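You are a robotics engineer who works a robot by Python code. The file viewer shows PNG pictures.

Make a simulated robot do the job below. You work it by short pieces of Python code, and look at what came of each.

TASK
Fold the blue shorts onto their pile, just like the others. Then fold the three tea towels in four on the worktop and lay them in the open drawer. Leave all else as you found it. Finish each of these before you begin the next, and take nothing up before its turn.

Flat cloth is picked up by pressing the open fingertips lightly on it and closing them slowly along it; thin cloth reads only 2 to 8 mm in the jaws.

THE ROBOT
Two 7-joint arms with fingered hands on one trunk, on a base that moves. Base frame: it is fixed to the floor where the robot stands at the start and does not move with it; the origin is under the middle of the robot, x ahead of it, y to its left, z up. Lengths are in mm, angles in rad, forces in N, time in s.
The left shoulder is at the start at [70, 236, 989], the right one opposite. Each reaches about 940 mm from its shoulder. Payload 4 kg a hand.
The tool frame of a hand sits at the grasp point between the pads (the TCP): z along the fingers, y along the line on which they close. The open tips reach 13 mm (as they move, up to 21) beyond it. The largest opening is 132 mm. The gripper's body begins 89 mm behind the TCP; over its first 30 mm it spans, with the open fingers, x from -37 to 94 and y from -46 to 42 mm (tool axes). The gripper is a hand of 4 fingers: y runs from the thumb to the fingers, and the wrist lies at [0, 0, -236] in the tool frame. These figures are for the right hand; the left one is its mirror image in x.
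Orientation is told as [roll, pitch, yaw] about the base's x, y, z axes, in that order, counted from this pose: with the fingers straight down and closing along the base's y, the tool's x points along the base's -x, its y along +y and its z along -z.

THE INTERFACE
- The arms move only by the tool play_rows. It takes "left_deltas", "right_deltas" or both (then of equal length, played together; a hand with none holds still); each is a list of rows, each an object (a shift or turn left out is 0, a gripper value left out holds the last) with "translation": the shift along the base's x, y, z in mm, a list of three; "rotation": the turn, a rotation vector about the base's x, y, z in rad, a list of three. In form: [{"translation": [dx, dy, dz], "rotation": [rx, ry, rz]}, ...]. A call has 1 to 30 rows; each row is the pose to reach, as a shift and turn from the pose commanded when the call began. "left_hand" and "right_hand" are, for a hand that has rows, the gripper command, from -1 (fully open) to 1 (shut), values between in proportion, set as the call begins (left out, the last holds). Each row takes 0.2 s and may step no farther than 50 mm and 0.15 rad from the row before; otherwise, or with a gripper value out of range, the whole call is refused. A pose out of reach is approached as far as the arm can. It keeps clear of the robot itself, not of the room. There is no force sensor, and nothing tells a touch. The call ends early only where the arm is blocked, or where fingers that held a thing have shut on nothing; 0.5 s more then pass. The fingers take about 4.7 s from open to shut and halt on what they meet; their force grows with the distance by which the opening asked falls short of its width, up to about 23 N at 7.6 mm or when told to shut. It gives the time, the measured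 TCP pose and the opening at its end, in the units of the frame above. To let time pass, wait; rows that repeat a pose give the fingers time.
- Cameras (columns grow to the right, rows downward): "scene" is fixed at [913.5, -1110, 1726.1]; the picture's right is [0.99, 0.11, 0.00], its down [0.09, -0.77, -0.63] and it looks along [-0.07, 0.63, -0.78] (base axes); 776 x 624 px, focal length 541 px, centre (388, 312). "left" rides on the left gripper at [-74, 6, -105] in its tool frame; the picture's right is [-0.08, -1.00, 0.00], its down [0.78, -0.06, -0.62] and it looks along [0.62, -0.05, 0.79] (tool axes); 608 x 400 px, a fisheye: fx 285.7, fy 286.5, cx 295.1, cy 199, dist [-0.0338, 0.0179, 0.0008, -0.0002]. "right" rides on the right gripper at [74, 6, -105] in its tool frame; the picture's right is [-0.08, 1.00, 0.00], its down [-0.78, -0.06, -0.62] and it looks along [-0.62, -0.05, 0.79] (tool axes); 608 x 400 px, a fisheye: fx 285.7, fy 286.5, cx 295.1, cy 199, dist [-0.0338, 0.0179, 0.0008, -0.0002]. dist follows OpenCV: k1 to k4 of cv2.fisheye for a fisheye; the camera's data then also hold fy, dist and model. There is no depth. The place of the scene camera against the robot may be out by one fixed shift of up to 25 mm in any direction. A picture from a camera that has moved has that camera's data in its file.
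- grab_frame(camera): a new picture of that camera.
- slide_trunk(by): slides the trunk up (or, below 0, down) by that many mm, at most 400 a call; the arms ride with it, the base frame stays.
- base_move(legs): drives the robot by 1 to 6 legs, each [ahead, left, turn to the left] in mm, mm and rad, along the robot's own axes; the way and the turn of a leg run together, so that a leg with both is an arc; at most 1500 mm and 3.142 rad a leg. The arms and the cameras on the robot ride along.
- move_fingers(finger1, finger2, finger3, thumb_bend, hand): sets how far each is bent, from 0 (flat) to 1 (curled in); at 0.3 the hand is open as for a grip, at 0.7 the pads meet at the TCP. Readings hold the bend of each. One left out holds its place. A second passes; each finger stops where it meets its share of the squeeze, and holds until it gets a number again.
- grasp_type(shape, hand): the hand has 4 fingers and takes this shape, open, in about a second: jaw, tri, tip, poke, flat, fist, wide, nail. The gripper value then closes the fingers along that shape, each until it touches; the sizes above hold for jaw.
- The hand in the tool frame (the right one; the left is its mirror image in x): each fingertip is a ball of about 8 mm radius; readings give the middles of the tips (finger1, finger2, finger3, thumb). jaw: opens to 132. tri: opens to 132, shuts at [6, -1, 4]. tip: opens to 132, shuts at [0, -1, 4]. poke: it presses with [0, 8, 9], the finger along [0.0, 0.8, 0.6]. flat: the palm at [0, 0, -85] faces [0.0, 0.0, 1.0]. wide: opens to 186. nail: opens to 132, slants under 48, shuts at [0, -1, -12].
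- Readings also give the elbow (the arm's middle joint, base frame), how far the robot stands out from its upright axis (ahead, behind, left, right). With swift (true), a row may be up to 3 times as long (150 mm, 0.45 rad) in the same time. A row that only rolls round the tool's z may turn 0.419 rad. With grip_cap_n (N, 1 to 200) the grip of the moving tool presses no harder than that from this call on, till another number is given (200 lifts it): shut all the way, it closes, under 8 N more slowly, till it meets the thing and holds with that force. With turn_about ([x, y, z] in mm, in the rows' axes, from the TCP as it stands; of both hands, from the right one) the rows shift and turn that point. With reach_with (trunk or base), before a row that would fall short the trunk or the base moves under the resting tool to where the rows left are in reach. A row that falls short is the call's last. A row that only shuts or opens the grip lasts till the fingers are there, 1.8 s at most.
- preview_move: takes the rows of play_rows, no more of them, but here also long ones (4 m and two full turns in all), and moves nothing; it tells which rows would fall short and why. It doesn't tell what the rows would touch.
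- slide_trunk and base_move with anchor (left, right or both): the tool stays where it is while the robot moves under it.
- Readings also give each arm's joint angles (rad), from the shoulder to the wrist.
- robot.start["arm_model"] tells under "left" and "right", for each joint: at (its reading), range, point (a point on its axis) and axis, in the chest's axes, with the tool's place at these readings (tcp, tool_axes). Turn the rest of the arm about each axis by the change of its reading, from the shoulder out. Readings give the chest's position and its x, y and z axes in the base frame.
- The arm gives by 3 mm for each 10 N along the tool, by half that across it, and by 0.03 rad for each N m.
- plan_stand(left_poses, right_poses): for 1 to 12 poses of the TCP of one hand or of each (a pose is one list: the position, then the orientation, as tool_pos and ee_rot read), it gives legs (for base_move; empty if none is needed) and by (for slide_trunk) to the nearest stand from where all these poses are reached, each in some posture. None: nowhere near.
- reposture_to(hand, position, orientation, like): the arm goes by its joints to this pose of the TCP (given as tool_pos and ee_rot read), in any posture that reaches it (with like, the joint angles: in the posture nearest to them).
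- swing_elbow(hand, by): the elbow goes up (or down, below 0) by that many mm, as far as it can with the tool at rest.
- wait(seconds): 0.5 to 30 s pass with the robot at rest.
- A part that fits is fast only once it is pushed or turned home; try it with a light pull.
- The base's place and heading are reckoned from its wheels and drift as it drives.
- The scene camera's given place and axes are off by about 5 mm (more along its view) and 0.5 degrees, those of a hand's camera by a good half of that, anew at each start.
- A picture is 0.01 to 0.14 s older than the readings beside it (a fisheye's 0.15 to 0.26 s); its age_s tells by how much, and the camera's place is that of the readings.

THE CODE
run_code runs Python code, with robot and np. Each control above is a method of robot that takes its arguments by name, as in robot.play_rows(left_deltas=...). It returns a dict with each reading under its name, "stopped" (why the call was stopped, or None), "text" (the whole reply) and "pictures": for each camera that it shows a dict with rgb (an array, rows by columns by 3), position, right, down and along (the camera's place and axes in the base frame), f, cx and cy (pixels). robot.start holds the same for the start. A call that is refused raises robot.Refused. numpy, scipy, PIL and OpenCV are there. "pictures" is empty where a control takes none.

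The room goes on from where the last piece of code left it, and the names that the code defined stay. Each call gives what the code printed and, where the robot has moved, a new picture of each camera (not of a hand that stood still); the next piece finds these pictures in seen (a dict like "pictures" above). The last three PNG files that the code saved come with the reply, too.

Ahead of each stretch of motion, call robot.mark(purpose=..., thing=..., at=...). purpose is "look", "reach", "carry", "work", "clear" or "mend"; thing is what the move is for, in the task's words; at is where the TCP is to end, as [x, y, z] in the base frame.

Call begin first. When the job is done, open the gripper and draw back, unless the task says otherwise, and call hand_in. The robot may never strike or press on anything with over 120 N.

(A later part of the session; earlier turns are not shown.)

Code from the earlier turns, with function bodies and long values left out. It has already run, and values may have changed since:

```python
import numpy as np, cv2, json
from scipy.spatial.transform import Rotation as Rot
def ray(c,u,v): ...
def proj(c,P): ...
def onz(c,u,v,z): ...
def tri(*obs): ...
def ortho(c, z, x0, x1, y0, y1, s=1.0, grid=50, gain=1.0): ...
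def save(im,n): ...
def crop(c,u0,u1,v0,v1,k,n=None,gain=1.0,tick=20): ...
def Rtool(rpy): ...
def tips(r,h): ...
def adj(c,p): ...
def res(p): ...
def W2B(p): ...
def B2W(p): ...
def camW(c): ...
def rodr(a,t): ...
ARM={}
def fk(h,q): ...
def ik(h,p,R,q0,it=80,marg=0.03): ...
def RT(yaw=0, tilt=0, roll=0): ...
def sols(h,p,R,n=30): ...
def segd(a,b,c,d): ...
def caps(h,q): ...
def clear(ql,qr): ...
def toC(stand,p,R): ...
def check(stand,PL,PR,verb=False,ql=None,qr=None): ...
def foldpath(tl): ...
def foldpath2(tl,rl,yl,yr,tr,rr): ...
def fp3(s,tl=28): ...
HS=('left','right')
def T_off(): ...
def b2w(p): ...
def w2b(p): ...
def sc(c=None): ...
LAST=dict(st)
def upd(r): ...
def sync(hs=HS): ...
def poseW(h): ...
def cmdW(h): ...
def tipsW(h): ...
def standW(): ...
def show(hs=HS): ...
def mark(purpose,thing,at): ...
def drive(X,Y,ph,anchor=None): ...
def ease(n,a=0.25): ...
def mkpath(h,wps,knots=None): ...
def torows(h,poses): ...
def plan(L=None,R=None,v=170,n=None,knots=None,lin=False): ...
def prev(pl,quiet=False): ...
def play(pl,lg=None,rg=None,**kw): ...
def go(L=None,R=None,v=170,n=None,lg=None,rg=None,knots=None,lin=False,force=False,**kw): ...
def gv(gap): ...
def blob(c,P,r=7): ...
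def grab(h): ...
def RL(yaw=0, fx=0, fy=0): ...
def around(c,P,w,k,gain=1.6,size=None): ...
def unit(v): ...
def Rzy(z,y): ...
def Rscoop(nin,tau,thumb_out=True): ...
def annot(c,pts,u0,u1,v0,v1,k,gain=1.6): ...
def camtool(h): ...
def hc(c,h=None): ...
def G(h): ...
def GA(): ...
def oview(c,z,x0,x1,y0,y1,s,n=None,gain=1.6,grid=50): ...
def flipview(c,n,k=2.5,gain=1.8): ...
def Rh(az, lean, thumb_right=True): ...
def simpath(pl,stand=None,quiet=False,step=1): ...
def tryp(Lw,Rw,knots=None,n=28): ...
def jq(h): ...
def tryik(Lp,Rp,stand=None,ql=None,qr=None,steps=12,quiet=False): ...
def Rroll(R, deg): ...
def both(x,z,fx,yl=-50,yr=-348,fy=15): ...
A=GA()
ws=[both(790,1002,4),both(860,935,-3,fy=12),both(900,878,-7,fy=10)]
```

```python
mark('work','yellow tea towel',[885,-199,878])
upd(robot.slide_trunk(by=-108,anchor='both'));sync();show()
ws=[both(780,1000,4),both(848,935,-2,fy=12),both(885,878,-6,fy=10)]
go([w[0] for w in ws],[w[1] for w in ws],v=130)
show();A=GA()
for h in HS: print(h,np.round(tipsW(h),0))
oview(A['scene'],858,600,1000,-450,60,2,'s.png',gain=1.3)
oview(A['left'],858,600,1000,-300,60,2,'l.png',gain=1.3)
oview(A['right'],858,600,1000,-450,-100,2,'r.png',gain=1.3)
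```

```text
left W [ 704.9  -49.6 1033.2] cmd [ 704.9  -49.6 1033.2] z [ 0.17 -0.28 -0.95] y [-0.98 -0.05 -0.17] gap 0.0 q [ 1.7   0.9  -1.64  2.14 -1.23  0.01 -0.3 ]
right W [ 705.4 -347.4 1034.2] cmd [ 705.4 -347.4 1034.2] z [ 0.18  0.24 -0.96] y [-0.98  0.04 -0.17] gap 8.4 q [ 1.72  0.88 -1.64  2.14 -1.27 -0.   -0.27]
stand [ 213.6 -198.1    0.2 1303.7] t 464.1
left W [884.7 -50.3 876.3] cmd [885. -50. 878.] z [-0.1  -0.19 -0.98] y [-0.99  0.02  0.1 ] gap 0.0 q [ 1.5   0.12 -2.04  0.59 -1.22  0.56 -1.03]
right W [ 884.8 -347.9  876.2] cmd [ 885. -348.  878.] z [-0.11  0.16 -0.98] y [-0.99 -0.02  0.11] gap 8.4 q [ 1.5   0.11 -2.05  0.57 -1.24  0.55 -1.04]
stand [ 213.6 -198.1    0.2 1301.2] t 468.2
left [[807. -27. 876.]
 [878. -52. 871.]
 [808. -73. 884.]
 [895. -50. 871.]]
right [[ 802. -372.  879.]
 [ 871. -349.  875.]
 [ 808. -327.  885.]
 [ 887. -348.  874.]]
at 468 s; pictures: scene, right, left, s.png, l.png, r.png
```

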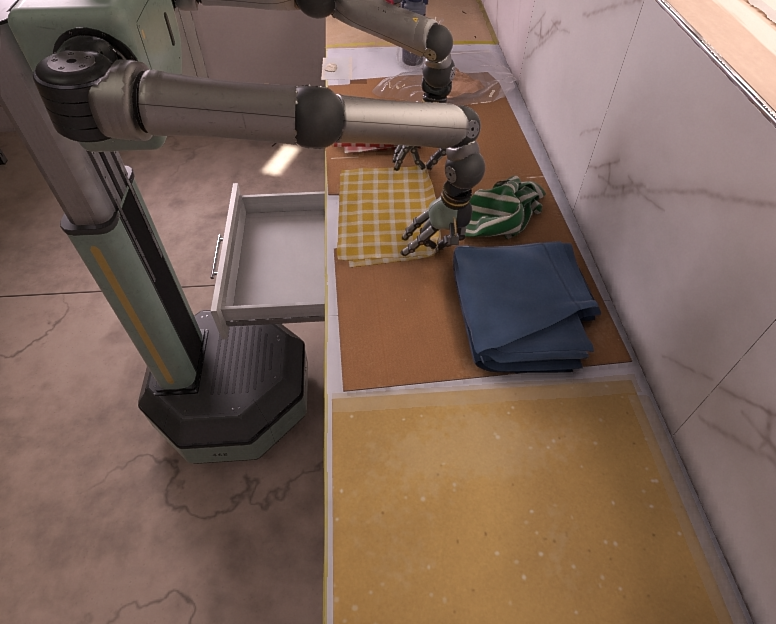

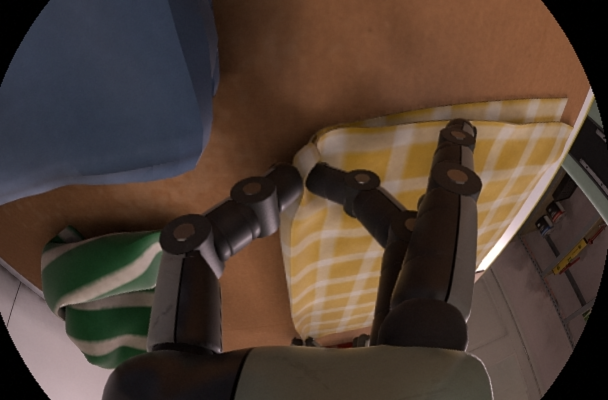

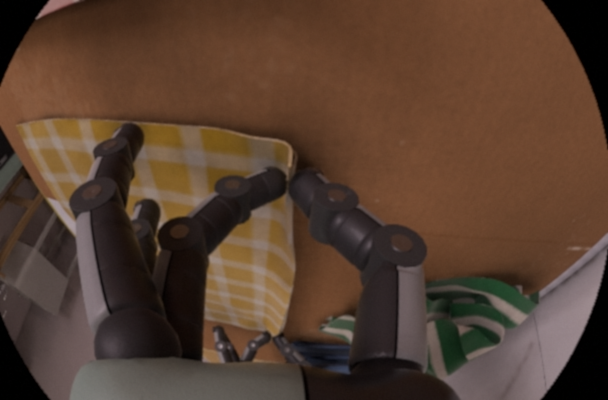

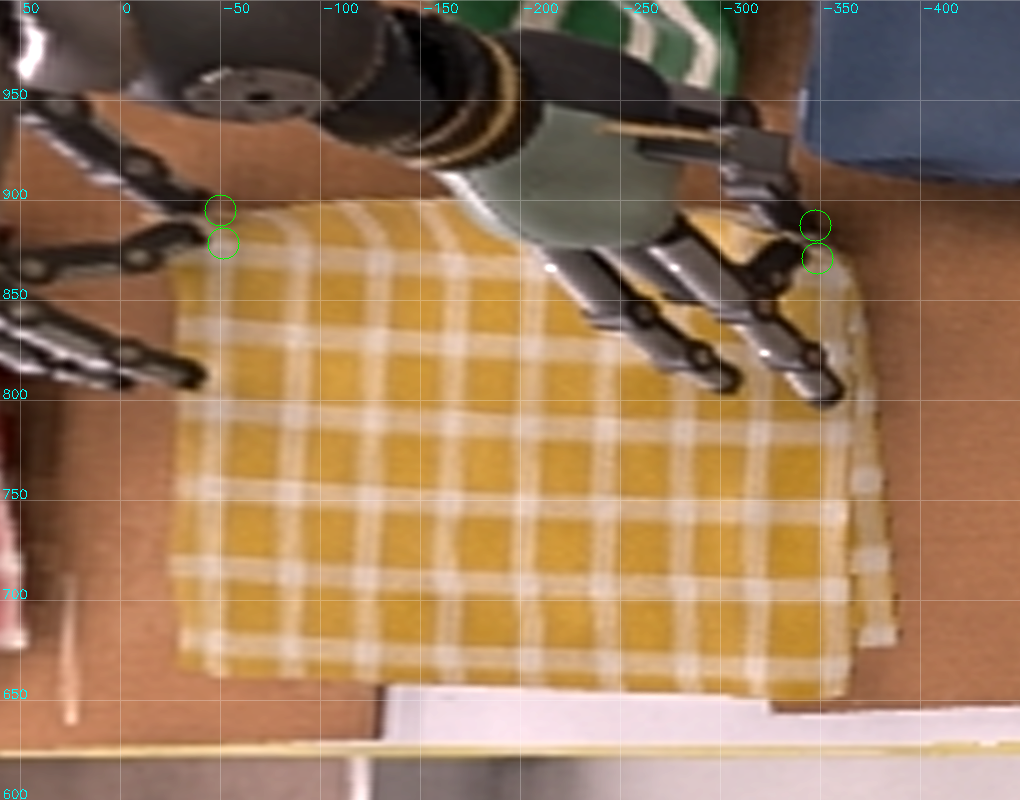

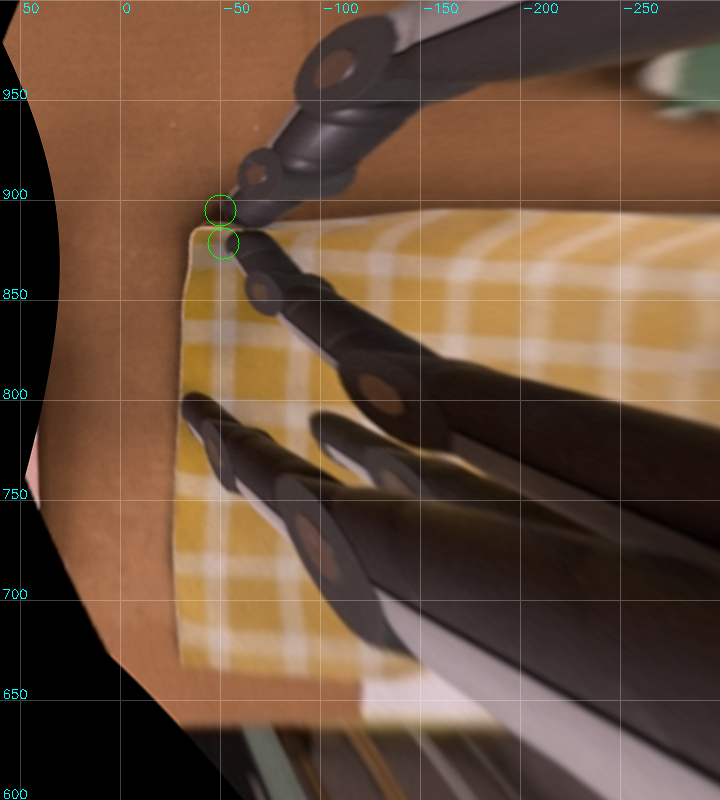

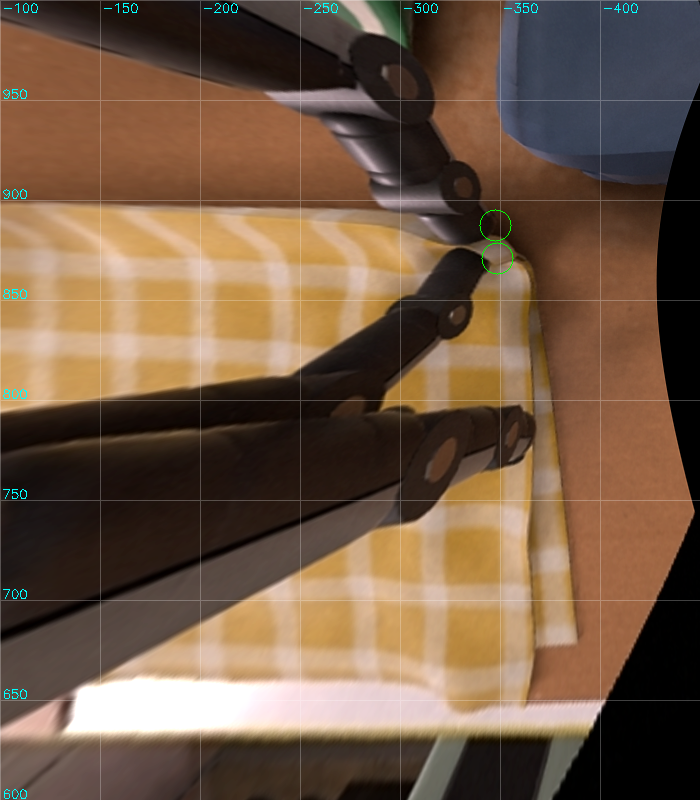

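```python
import linecache,re
ks=sorted([k for k in linecache.cache if re.fullmatch(r'code\d+',k)],key=lambda s:int(s[4:]))
print(len(ks),ks[-1])
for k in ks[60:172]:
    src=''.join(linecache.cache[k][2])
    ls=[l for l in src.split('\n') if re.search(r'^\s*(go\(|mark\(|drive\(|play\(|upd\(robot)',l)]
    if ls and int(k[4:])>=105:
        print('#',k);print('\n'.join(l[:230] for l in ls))
```

```text
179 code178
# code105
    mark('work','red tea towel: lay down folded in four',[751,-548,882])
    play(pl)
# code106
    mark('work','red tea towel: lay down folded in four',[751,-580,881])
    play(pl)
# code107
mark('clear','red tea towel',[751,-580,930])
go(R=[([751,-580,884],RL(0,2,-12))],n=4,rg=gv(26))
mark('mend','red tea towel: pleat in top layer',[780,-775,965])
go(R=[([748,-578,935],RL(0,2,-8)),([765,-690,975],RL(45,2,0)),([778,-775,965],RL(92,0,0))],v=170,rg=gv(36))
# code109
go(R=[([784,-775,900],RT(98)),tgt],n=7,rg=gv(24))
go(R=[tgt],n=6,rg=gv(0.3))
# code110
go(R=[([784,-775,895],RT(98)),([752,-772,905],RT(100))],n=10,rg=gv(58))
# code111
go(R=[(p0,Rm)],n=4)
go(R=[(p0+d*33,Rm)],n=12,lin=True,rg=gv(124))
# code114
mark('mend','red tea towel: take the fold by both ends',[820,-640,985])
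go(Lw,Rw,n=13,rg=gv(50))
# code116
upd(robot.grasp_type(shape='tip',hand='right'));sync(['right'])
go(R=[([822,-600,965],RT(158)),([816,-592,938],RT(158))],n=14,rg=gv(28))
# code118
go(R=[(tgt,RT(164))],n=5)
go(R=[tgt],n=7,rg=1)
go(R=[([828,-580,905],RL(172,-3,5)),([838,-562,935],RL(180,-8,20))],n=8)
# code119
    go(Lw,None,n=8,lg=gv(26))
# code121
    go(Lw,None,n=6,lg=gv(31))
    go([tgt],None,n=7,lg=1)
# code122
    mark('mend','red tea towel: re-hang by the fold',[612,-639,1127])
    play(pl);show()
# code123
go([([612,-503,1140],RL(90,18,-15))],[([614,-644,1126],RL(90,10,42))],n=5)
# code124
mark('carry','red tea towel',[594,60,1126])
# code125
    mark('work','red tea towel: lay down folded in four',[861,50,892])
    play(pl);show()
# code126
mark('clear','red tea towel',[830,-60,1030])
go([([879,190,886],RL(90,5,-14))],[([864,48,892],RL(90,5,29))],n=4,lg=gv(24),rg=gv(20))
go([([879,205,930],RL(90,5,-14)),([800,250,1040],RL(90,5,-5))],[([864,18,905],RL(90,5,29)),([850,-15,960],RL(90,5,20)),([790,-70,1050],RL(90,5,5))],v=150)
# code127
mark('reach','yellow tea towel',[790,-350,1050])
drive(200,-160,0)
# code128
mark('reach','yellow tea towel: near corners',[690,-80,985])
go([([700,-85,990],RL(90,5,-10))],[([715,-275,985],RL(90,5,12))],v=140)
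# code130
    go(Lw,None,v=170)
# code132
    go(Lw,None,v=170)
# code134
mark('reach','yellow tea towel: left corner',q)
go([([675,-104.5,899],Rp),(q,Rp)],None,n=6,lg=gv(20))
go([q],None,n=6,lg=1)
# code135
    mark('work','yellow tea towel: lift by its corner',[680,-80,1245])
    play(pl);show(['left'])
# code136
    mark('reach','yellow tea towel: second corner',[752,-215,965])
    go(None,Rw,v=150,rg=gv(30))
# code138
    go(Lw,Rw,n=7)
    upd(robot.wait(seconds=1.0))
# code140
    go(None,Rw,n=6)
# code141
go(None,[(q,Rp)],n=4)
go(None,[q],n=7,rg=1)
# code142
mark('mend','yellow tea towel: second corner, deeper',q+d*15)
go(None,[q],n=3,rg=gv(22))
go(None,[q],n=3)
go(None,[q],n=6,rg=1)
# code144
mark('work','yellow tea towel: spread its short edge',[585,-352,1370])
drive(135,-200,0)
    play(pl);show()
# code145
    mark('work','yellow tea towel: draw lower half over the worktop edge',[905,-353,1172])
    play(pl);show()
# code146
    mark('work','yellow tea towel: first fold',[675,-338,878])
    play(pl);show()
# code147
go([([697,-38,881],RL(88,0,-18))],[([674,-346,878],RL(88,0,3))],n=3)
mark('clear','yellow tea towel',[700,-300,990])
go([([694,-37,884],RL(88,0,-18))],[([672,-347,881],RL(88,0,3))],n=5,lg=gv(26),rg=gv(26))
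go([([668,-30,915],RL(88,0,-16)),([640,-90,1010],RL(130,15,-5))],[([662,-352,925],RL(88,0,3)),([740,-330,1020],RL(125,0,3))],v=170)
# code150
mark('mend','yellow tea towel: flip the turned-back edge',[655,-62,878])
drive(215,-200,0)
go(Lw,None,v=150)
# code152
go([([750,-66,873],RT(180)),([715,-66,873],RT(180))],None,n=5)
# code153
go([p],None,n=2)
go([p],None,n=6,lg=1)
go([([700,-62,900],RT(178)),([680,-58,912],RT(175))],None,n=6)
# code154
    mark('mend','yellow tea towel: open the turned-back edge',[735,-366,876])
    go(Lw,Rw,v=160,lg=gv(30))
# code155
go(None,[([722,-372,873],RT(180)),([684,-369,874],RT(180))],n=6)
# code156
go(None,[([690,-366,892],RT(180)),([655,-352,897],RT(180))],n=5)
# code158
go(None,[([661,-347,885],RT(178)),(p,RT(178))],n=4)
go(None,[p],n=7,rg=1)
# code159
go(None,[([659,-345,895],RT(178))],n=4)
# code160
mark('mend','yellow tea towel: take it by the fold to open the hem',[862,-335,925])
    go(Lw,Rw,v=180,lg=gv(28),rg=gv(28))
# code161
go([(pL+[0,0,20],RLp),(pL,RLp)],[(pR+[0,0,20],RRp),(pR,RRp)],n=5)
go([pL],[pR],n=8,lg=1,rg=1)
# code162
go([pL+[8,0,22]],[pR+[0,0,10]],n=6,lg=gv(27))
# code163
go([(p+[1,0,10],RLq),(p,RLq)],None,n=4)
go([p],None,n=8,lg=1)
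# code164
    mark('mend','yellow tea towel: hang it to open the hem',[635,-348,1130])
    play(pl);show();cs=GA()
at 468 s; pictures: none, as the robot has not moved
```

```python
l,r=both(886,884,-6,fy=10)
Lw=[(np.array([880,-50,915.]),RL(92,-4,-10)),(np.array([770,-105,945.]),RL(135,12,-5)),(np.array([690,-200,905.]),RL(180,16,0))]
Rw=[(np.array([880,-348,915.]),RL(92,-4,9)),(np.array([872,-285,940.]),RL(135,4,5)),(np.array([874,-197,905.]),RL(180,4,0))]
ok=tryp([l]+Lw+[np.array([690,-202,863.])],[r]+Rw+[np.array([874,-197,867.])])
if ok:
    mark('clear','yellow tea towel',[886,-199,884])
    go([l],[r],n=4,lg=gv(26),rg=gv(26))
    mark('reach','yellow tea towel: middle line',[874,-197,905])
    go(Lw,Rw,v=170,lg=gv(40),rg=gv(40))
    show();A=GA()
    for h in HS: print(h,np.round(tipsW(h),0))
    oview(A['scene'],858,600,1000,-450,60,2,'s.png',gain=1.3)
    oview(A['left'],856,600,850,-420,20,2.4,'l.png',gain=1.3)
    oview(A['right'],860,700,1000,-420,20,2.4,'r.png',gain=1.3)
```

```text
n 28 every row is in reach
left W [ 690.1 -200.2  904.5] cmd [ 690. -200.  905.] z [ 0.27 -0.   -0.96] y [ 0. -1.  0.] gap 40.0 q [ 1.64  0.14 -1.93  1.87 -1.25 -0.31  1.71]
right W [ 873.8 -196.9  903.5] cmd [ 874. -197.  905.] z [ 0.07 -0.   -1.  ] y [ 0. -1.  0.] gap 39.7 q [ 1.68 -0.13 -2.26  0.9  -1.01  0.44 -2.  ]
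stand [ 213.6 -198.1    0.2 1300.1] t 474.5
left [[ 665. -303.  910.]
 [ 691. -228.  900.]
 [ 709. -302.  921.]
 [ 691. -171.  900.]]
right [[ 896. -298.  915.]
 [ 874. -224.  899.]
 [ 850. -299.  915.]
 [ 875. -167.  899.]]
at 475 s; pictures: scene, right, left, s.png, l.png, r.png
```

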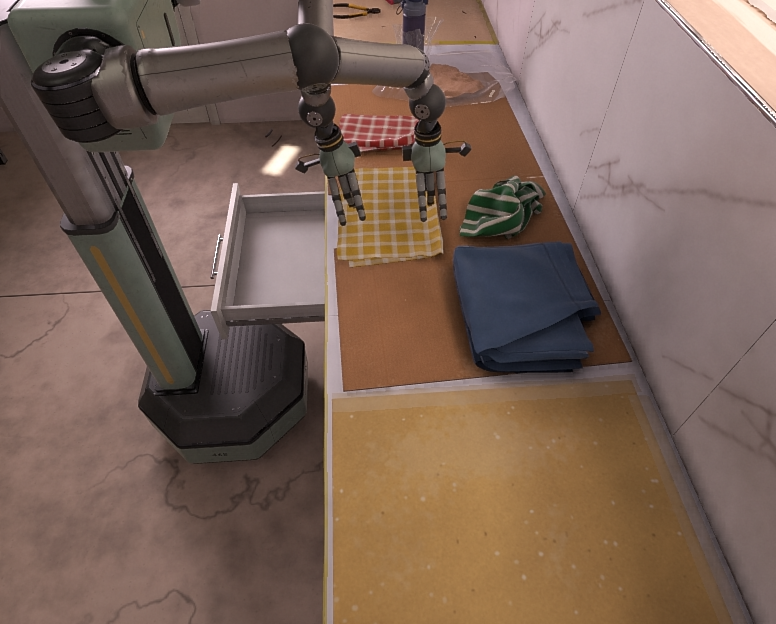

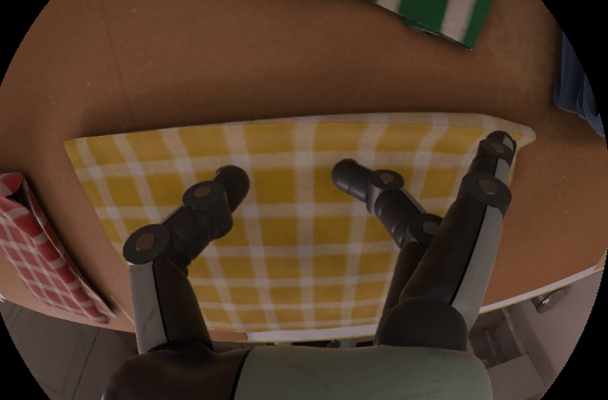

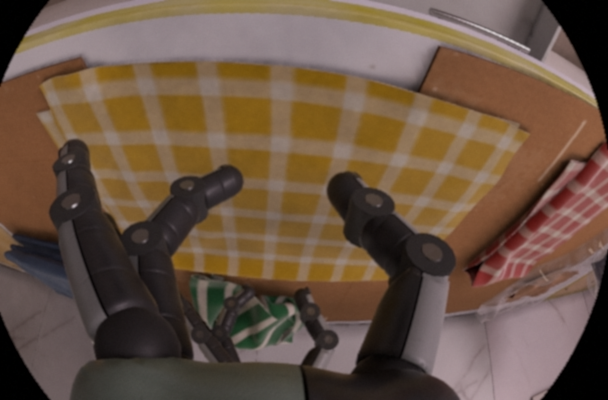

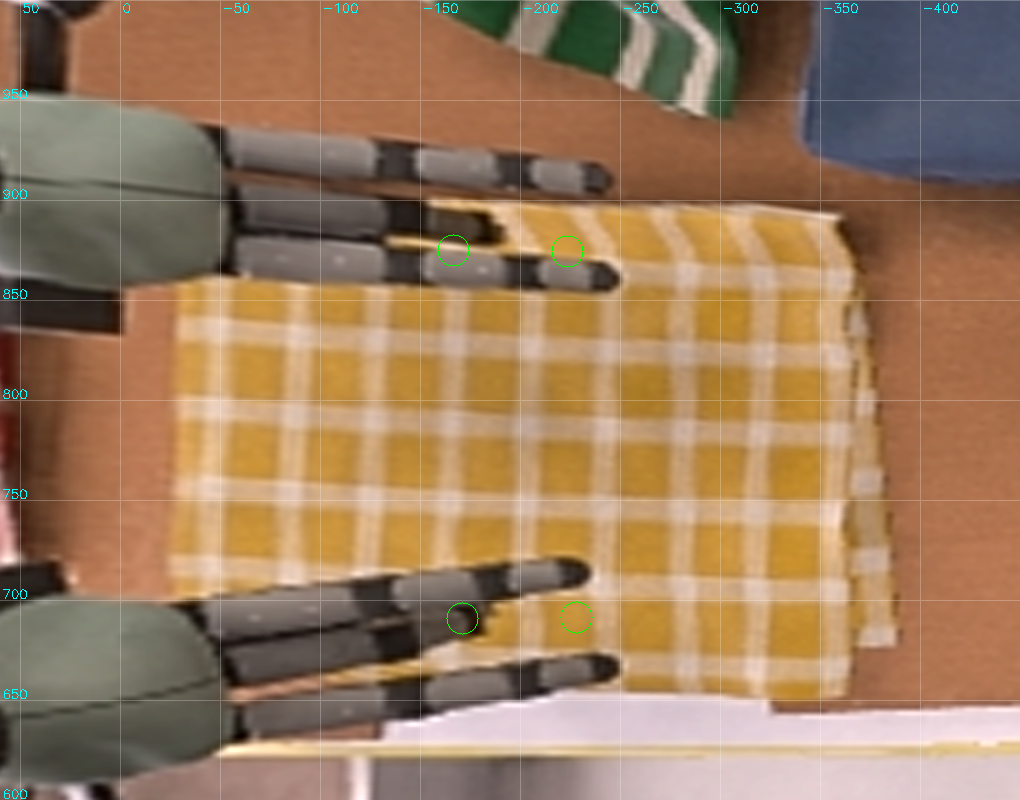

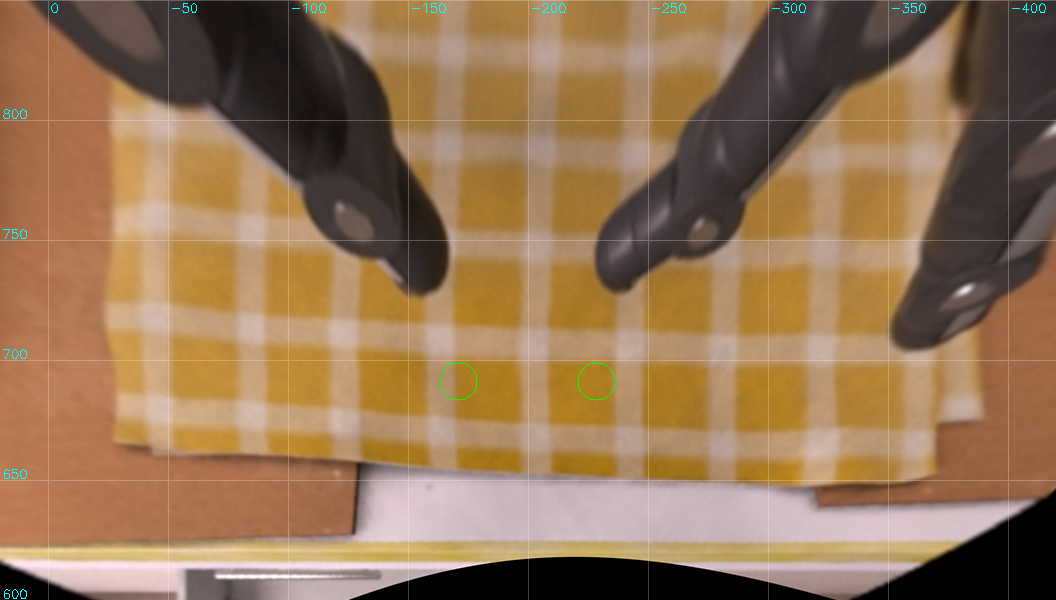

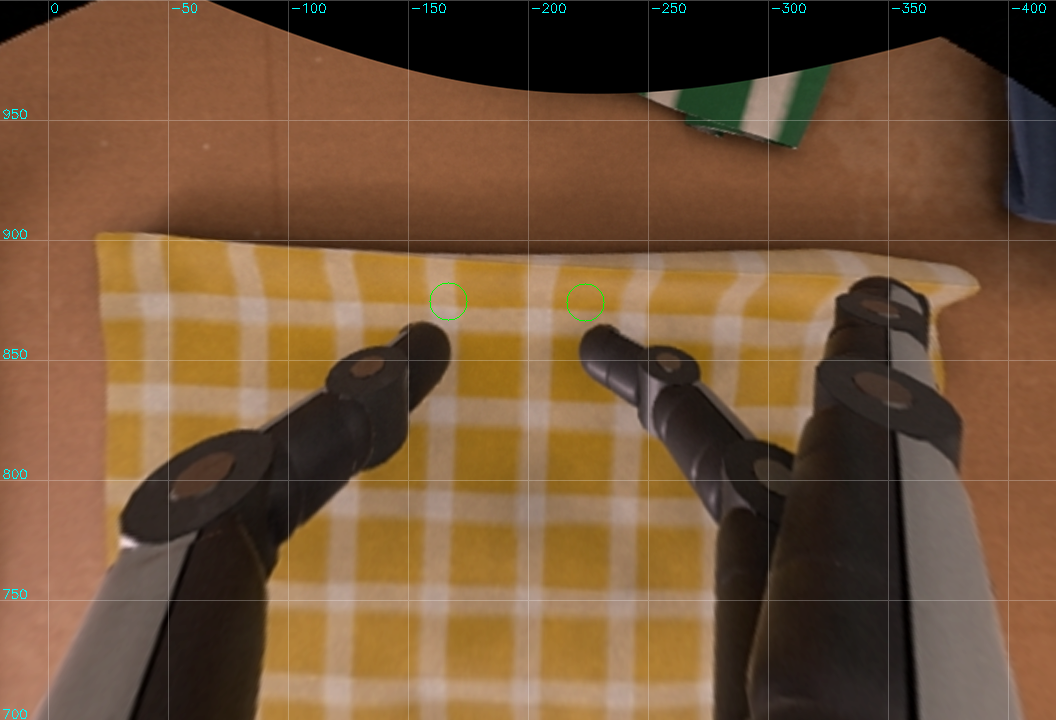

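```python
pL=np.array([688,-202,864.]);pR=np.array([872,-196,867.5])
mark('work','yellow tea towel: pinch the middle line',pR)
go([pL+[0,0,14],pL],[pR+[0,0,14],pR],n=5)
print(poseW('left')[0].round(1),poseW('right')[0].round(1))
go([pL],[pR],n=9,lg=1,rg=1)
show();A=GA()
for h in HS: print(h,np.round(tipsW(h),0))
crop(A['left'],130,450,60,260,3,'l.png',1.5)
crop(A['right'],130,450,60,260,3,'r.png',1.6)
```

```text
[ 688.3 -202.8  866.4] [ 871.9 -195.4  871.6]
left W [ 688.7 -202.5  866.5] cmd [ 688. -202.  864.] z [ 0.27 -0.   -0.96] y [ 0. -1.  0.] gap 3.5 q [ 1.56  0.12 -1.98  1.81 -1.19 -0.38  1.67]
right W [ 871.2 -194.3  870.3] cmd [ 872.  -196.   867.5] z [ 0.07 -0.   -1.  ] y [ 0. -1.  0.] gap 13.5 q [ 1.58 -0.15 -2.21  0.79 -1.05  0.38 -2.08]
stand [ 213.6 -198.2    0.2 1300.6] t 480.3
left [[ 667. -289.  861.]
 [ 690. -212.  863.]
 [ 712. -280.  870.]
 [ 689. -194.  864.]]
right [[ 895. -272.  868.]
 [ 871. -204.  869.]
 [ 849. -273.  866.]
 [ 871. -186.  869.]]
at 480 s; pictures: scene, right, left, l.png, r.png
```

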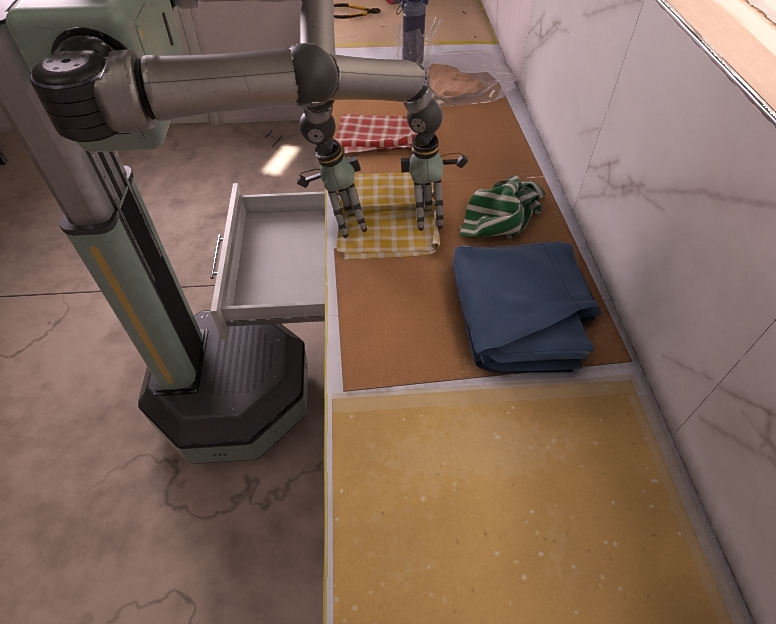

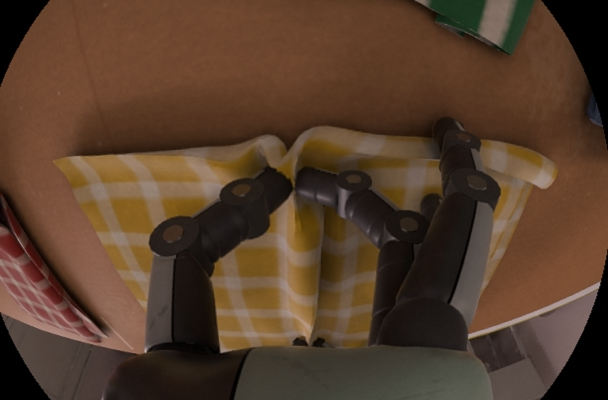

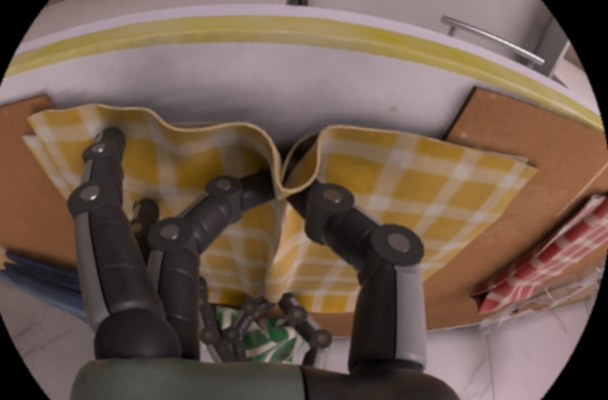

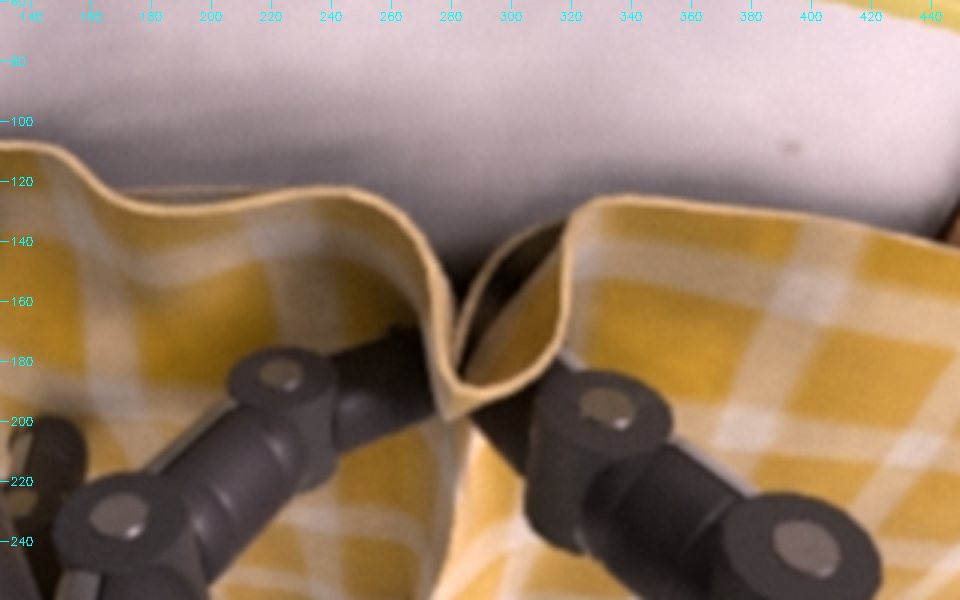

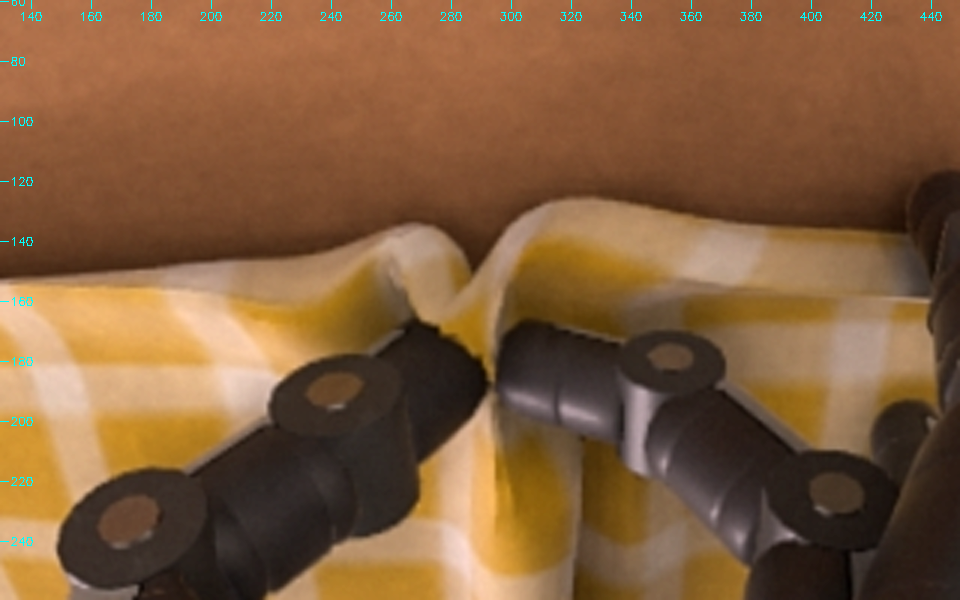

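```python
mark('work','yellow tea towel: second fold',[873,-196,1065])
Lw=[(np.array([688,-202,900.]),RL(180,16,0)),(np.array([680,-200,1065.]),RL(180,18,0))]
Rw=[(np.array([872,-196,902.]),RL(180,4,0)),(np.array([866,-196,1065.]),RL(180,3,0))]
go(Lw,Rw,v=130)
show();A=GA()
crop(A['scene'],290,500,90,280,5,'s.png',1.3)
crop(A['left'],130,450,0,300,3,'l.png',1.5)
crop(A['right'],130,450,0,300,3,'r.png',1.6)
```

```text
left W [ 680.4 -200.6 1063.7] cmd [ 680. -200. 1065.] z [ 0.31 -0.   -0.95] y [-0. -1.  0.] gap 3.8 q [ 2.12  0.14 -1.91  2.07 -1.19  0.06  1.89]
right W [ 865.7 -195.9 1064.1] cmd [ 866. -196. 1065.] z [ 0.05  0.   -1.  ] y [ 0. -1.  0.] gap 11.1 q [ 1.93 -0.08 -2.09  0.97 -1.29  0.55 -2.09]
stand [ 213.6 -198.1    0.2 1301.7] t 483.3
at 484 s; pictures: scene, right, left, s.png, l.png, r.png
```

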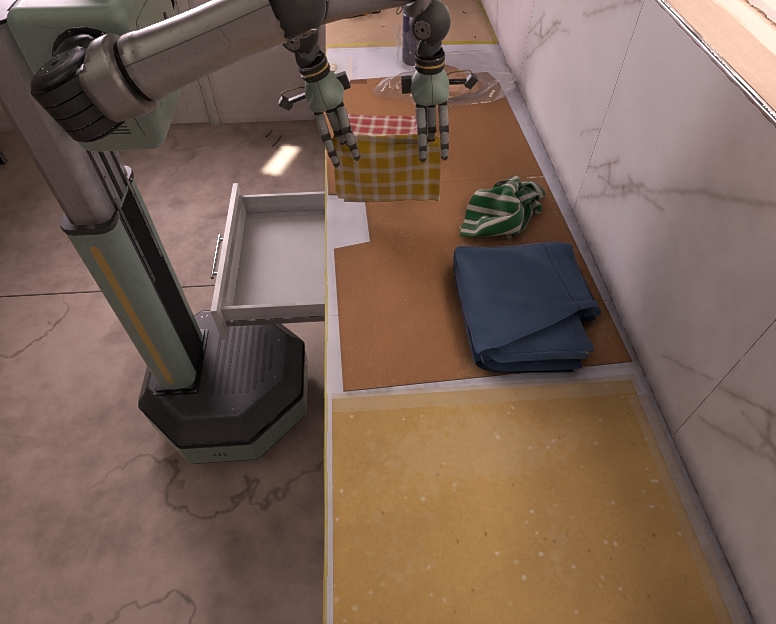

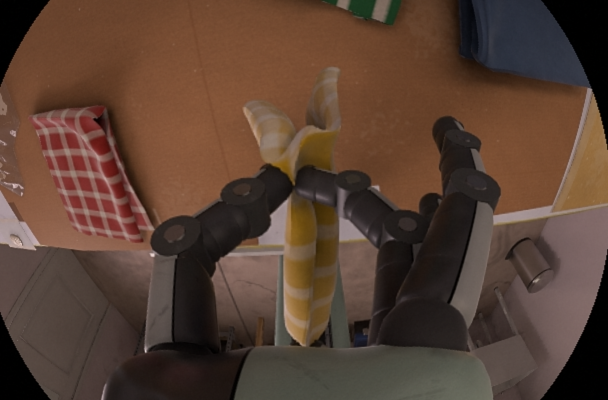

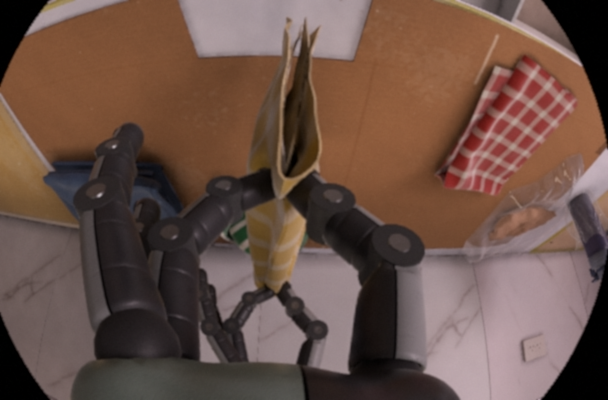

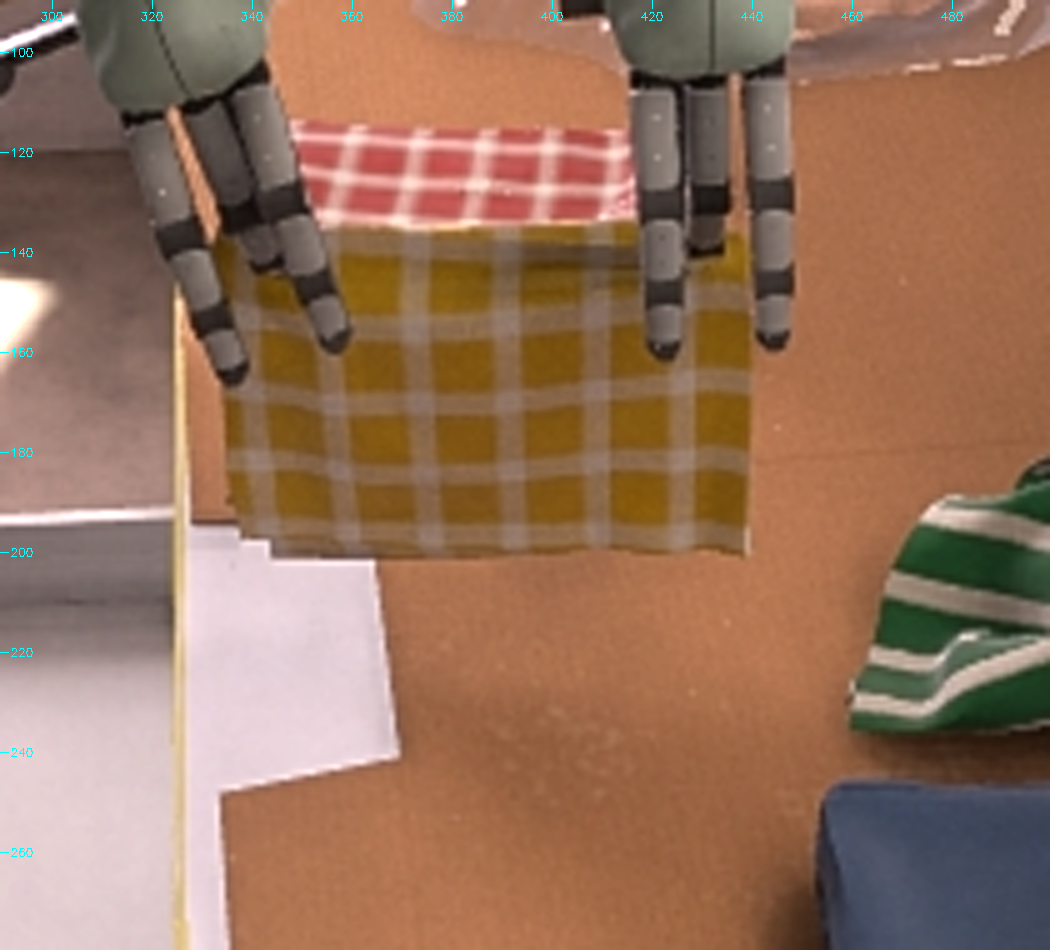

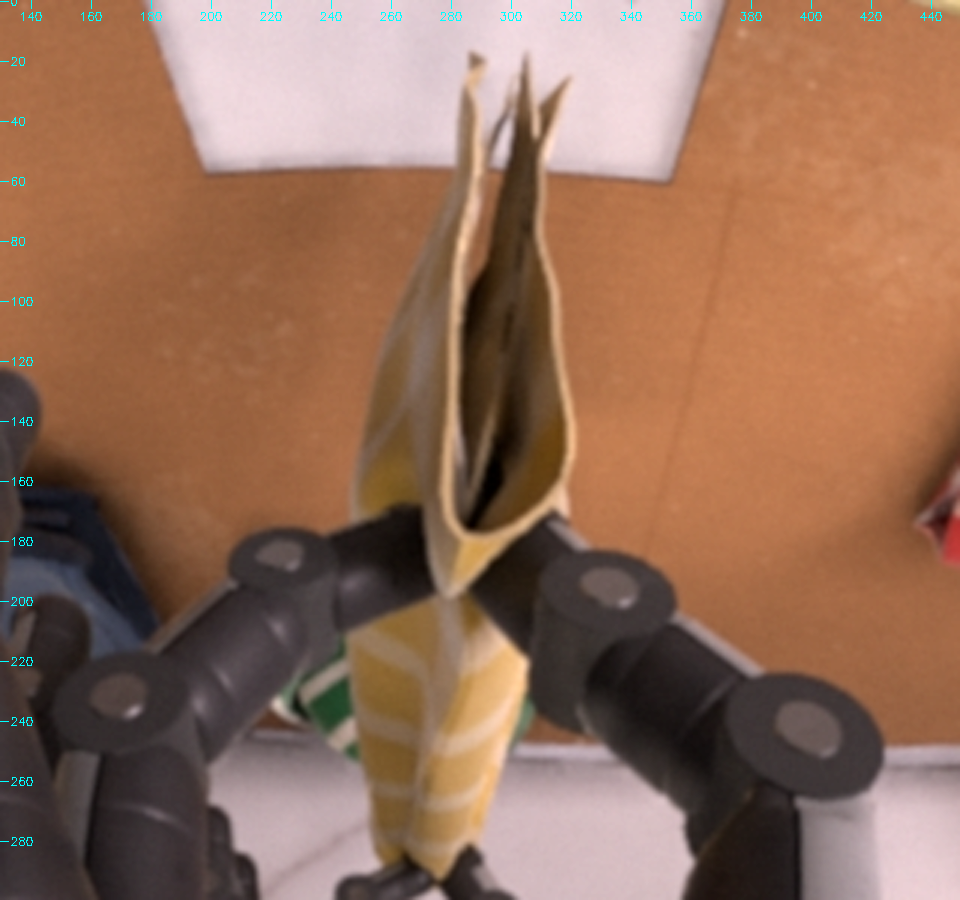

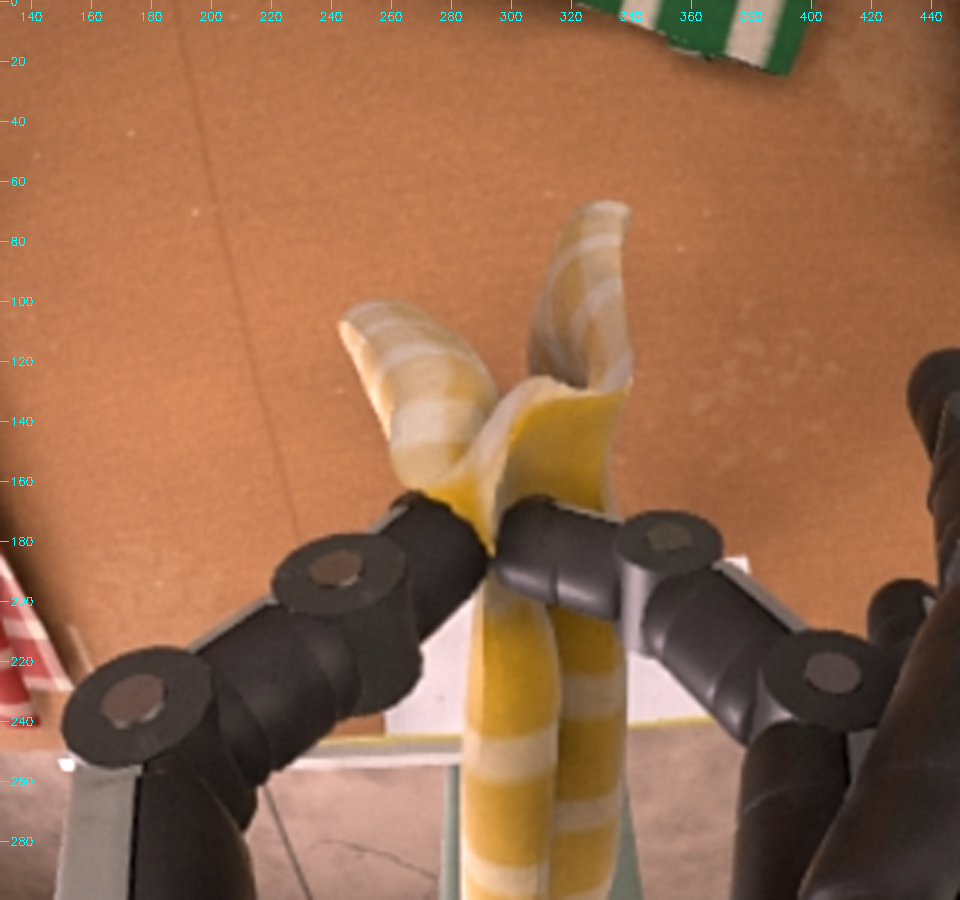

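```python
def pair(c,ang,sp,z,lL,lR,fx=0):
    # ang: hands' yaw; left hand lies at -d from the centre; lL,lR lean of fingers towards the other hand
    a=np.radians(ang-180);d=np.array([np.cos(a),np.sin(a),0]);c=np.array([c[0],c[1],z],float)
    Rf=Rot.from_euler('y',-fx,degrees=True).as_matrix()
    return (c-d*sp/2,Rf@RT(ang,-lL)),(c+d*sp/2,Rf@RT(ang,lR))
print(pair((773,-198),180,186,1065,18,-3)[0][1][:,2].round(2),pair((773,-198),180,186,1065,18,-3)[1][1][:,2].round(2))
ws=[pair((745,-188),158,186,1065,16,1,1),pair((705,-172),135,186,1065,14,5,3),pair((655,-152),112,186,1064,12,8,5),pair((603,-135),90,186,1050,10,10,7),
    pair((598,-133),90,186,995,10,10,7),pair((650,-133),90,186,985,10,10,6),pair((725,-133),90,186,962,10,10,3),pair((790,-133),90,186,918,9,9,-2),pair((828,-133),90,186,884,8,8,-6)]
Lw=[w[0] for w in ws];Rw=[w[1] for w in ws]
tryik(Lw,Rw)
print(tryp(Lw,Rw))
```

```text
[ 0.31 -0.   -0.95] [ 0.05 -0.   -1.  ]
[np.float64(0.0), np.float64(0.0)] clr 118 [ 2.14  0.38 -1.96  2.23 -1.09  0.02  1.44] [ 1.9   0.04 -1.96  1.09 -1.38  0.47 -1.72]
[np.float64(0.0), np.float64(0.0)] clr 123 [ 2.17  0.6  -2.01  2.35 -1.03  0.04  0.93] [ 1.85  0.26 -1.77  1.47 -1.42  0.32 -1.15]
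[np.float64(0.0), np.float64(0.2)] clr 125 [ 2.21  0.76 -2.07  2.41 -1.02  0.11  0.42] [ 1.8   0.44 -1.62  1.9  -1.41  0.19 -0.47]
[np.float64(0.0), np.float64(0.0)] clr 125 [ 2.22  0.82 -2.12  2.44 -1.03  0.12 -0.01] [ 1.75  0.47 -1.55  2.28 -1.4   0.02  0.25]
[np.float64(0.0), np.float64(0.1)] clr 125 [ 2.08  0.8  -2.19  2.43 -0.98 -0.06 -0.05] [ 1.64  0.46 -1.65  2.27 -1.35 -0.14  0.23]
[np.float64(0.0), np.float64(0.1)] clr 125 [ 2.03  0.75 -2.2   2.24 -0.95  0.02 -0.18] [ 1.62  0.47 -1.66  2.08 -1.32 -0.1   0.03]
[np.float64(0.2), np.float64(0.0)] clr 125 [ 1.94  0.64 -2.21  1.91 -0.91  0.17 -0.34] [ 1.59  0.41 -1.69  1.74 -1.27 -0.01 -0.25]
[np.float64(0.0), np.float64(0.0)] clr 121 [ 1.81  0.45 -2.24  1.5  -0.89  0.36 -0.49] [ 1.54  0.26 -1.77  1.29 -1.25  0.14 -0.51]
[np.float64(0.0), np.float64(0.1)] clr 118 [ 1.7   0.29 -2.3   1.16 -0.9   0.54 -0.59] [ 1.5   0.06 -1.88  0.85 -1.25  0.32 -0.73]
n 28 every row is in reach
True
at 484 s; pictures: scene
```

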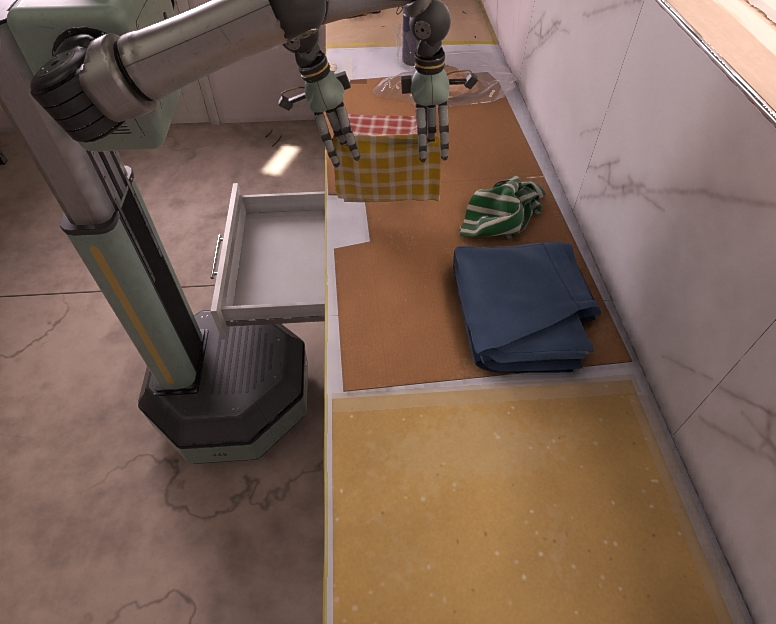

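```python
for u,v in[(243,107),(333,68)]: print(onz(A['right'],u,v,900).round(),onz(A['right'],u,v,915).round())
for u,v in[(288,18),(305,18),(319,26)]: print(onz(A['left'],u,v,900).round())
ws=[pair((745,-188),158,186,1065,16,1,1),pair((700,-172),133,186,1065,14,5,3),pair((645,-150),106,186,1064,12,8,5),pair((586,-130),79,186,1050,10,10,5),
    pair((580,-128),79,186,995,10,10,4),pair((645,-130),86,186,985,10,10,5),pair((725,-133),90,186,962,10,10,3),pair((790,-133),90,186,918,9,9,-2),pair((828,-133),90,186,884,8,8,-6)]
Lw=[w[0] for w in ws];Rw=[w[1] for w in ws]
print(Lw[4][0],Rw[4][0])
print(tryp(Lw,Rw))
```

```text
[ 861. -144.  900.] [ 865. -148.  915.]
[ 894. -237.  900.] [ 896. -235.  915.]
[ 659. -205.  900.]
[ 658. -191.  900.]
[ 664. -178.  900.]
[597.74523657 -36.70867194 995.        ] [ 562.25476343 -219.29132806  995.        ]
n 29 every row is in reach
True
at 484 s; pictures: scene
```

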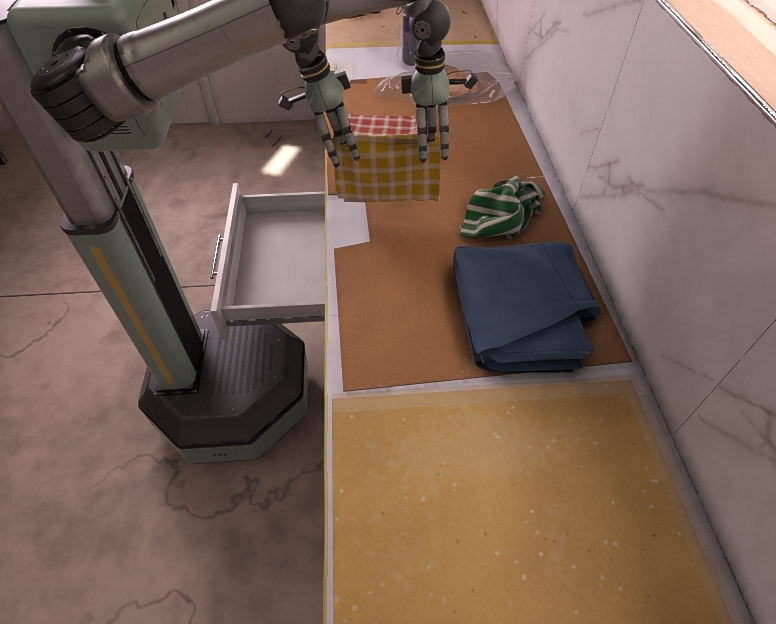

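```python
ws[3]=pair((583,-130),79,186,1050,10,10,4);ws[4]=pair((576,-128),79,186,995,10,10,3)
Lw=[w[0] for w in ws];Rw=[w[1] for w in ws]
mark('work','yellow tea towel: lay down folded in four',[725,-226,962])
go(Lw[:7],Rw[:7],v=130)
show();A=GA()
crop(A['scene'],290,500,90,280,5,'s.png',1.3)
crop(A['left'],100,450,0,330,3,'l.png',1.5)
crop(A['right'],130,480,0,330,3,'r.png',1.6)
```

```text
left W [724.6 -40.6 960.7] cmd [725. -40. 962.] z [ 0.05 -0.17 -0.98] y [-1.   -0.   -0.05] gap 2.7 q [ 1.94  0.65 -2.18  1.94 -0.93  0.14 -0.32]
right W [ 724.7 -225.3  960.1] cmd [ 725. -226.  962.] z [ 0.05  0.18 -0.98] y [-1.   -0.   -0.05] gap 9.7 q [ 1.76  0.39 -1.92  1.81 -1.08  0.08 -0.15]
stand [ 213.6 -198.1    0.2 1300. ] t 492.8
at 493 s; pictures: scene, right, left, s.png, l.png, r.png
```

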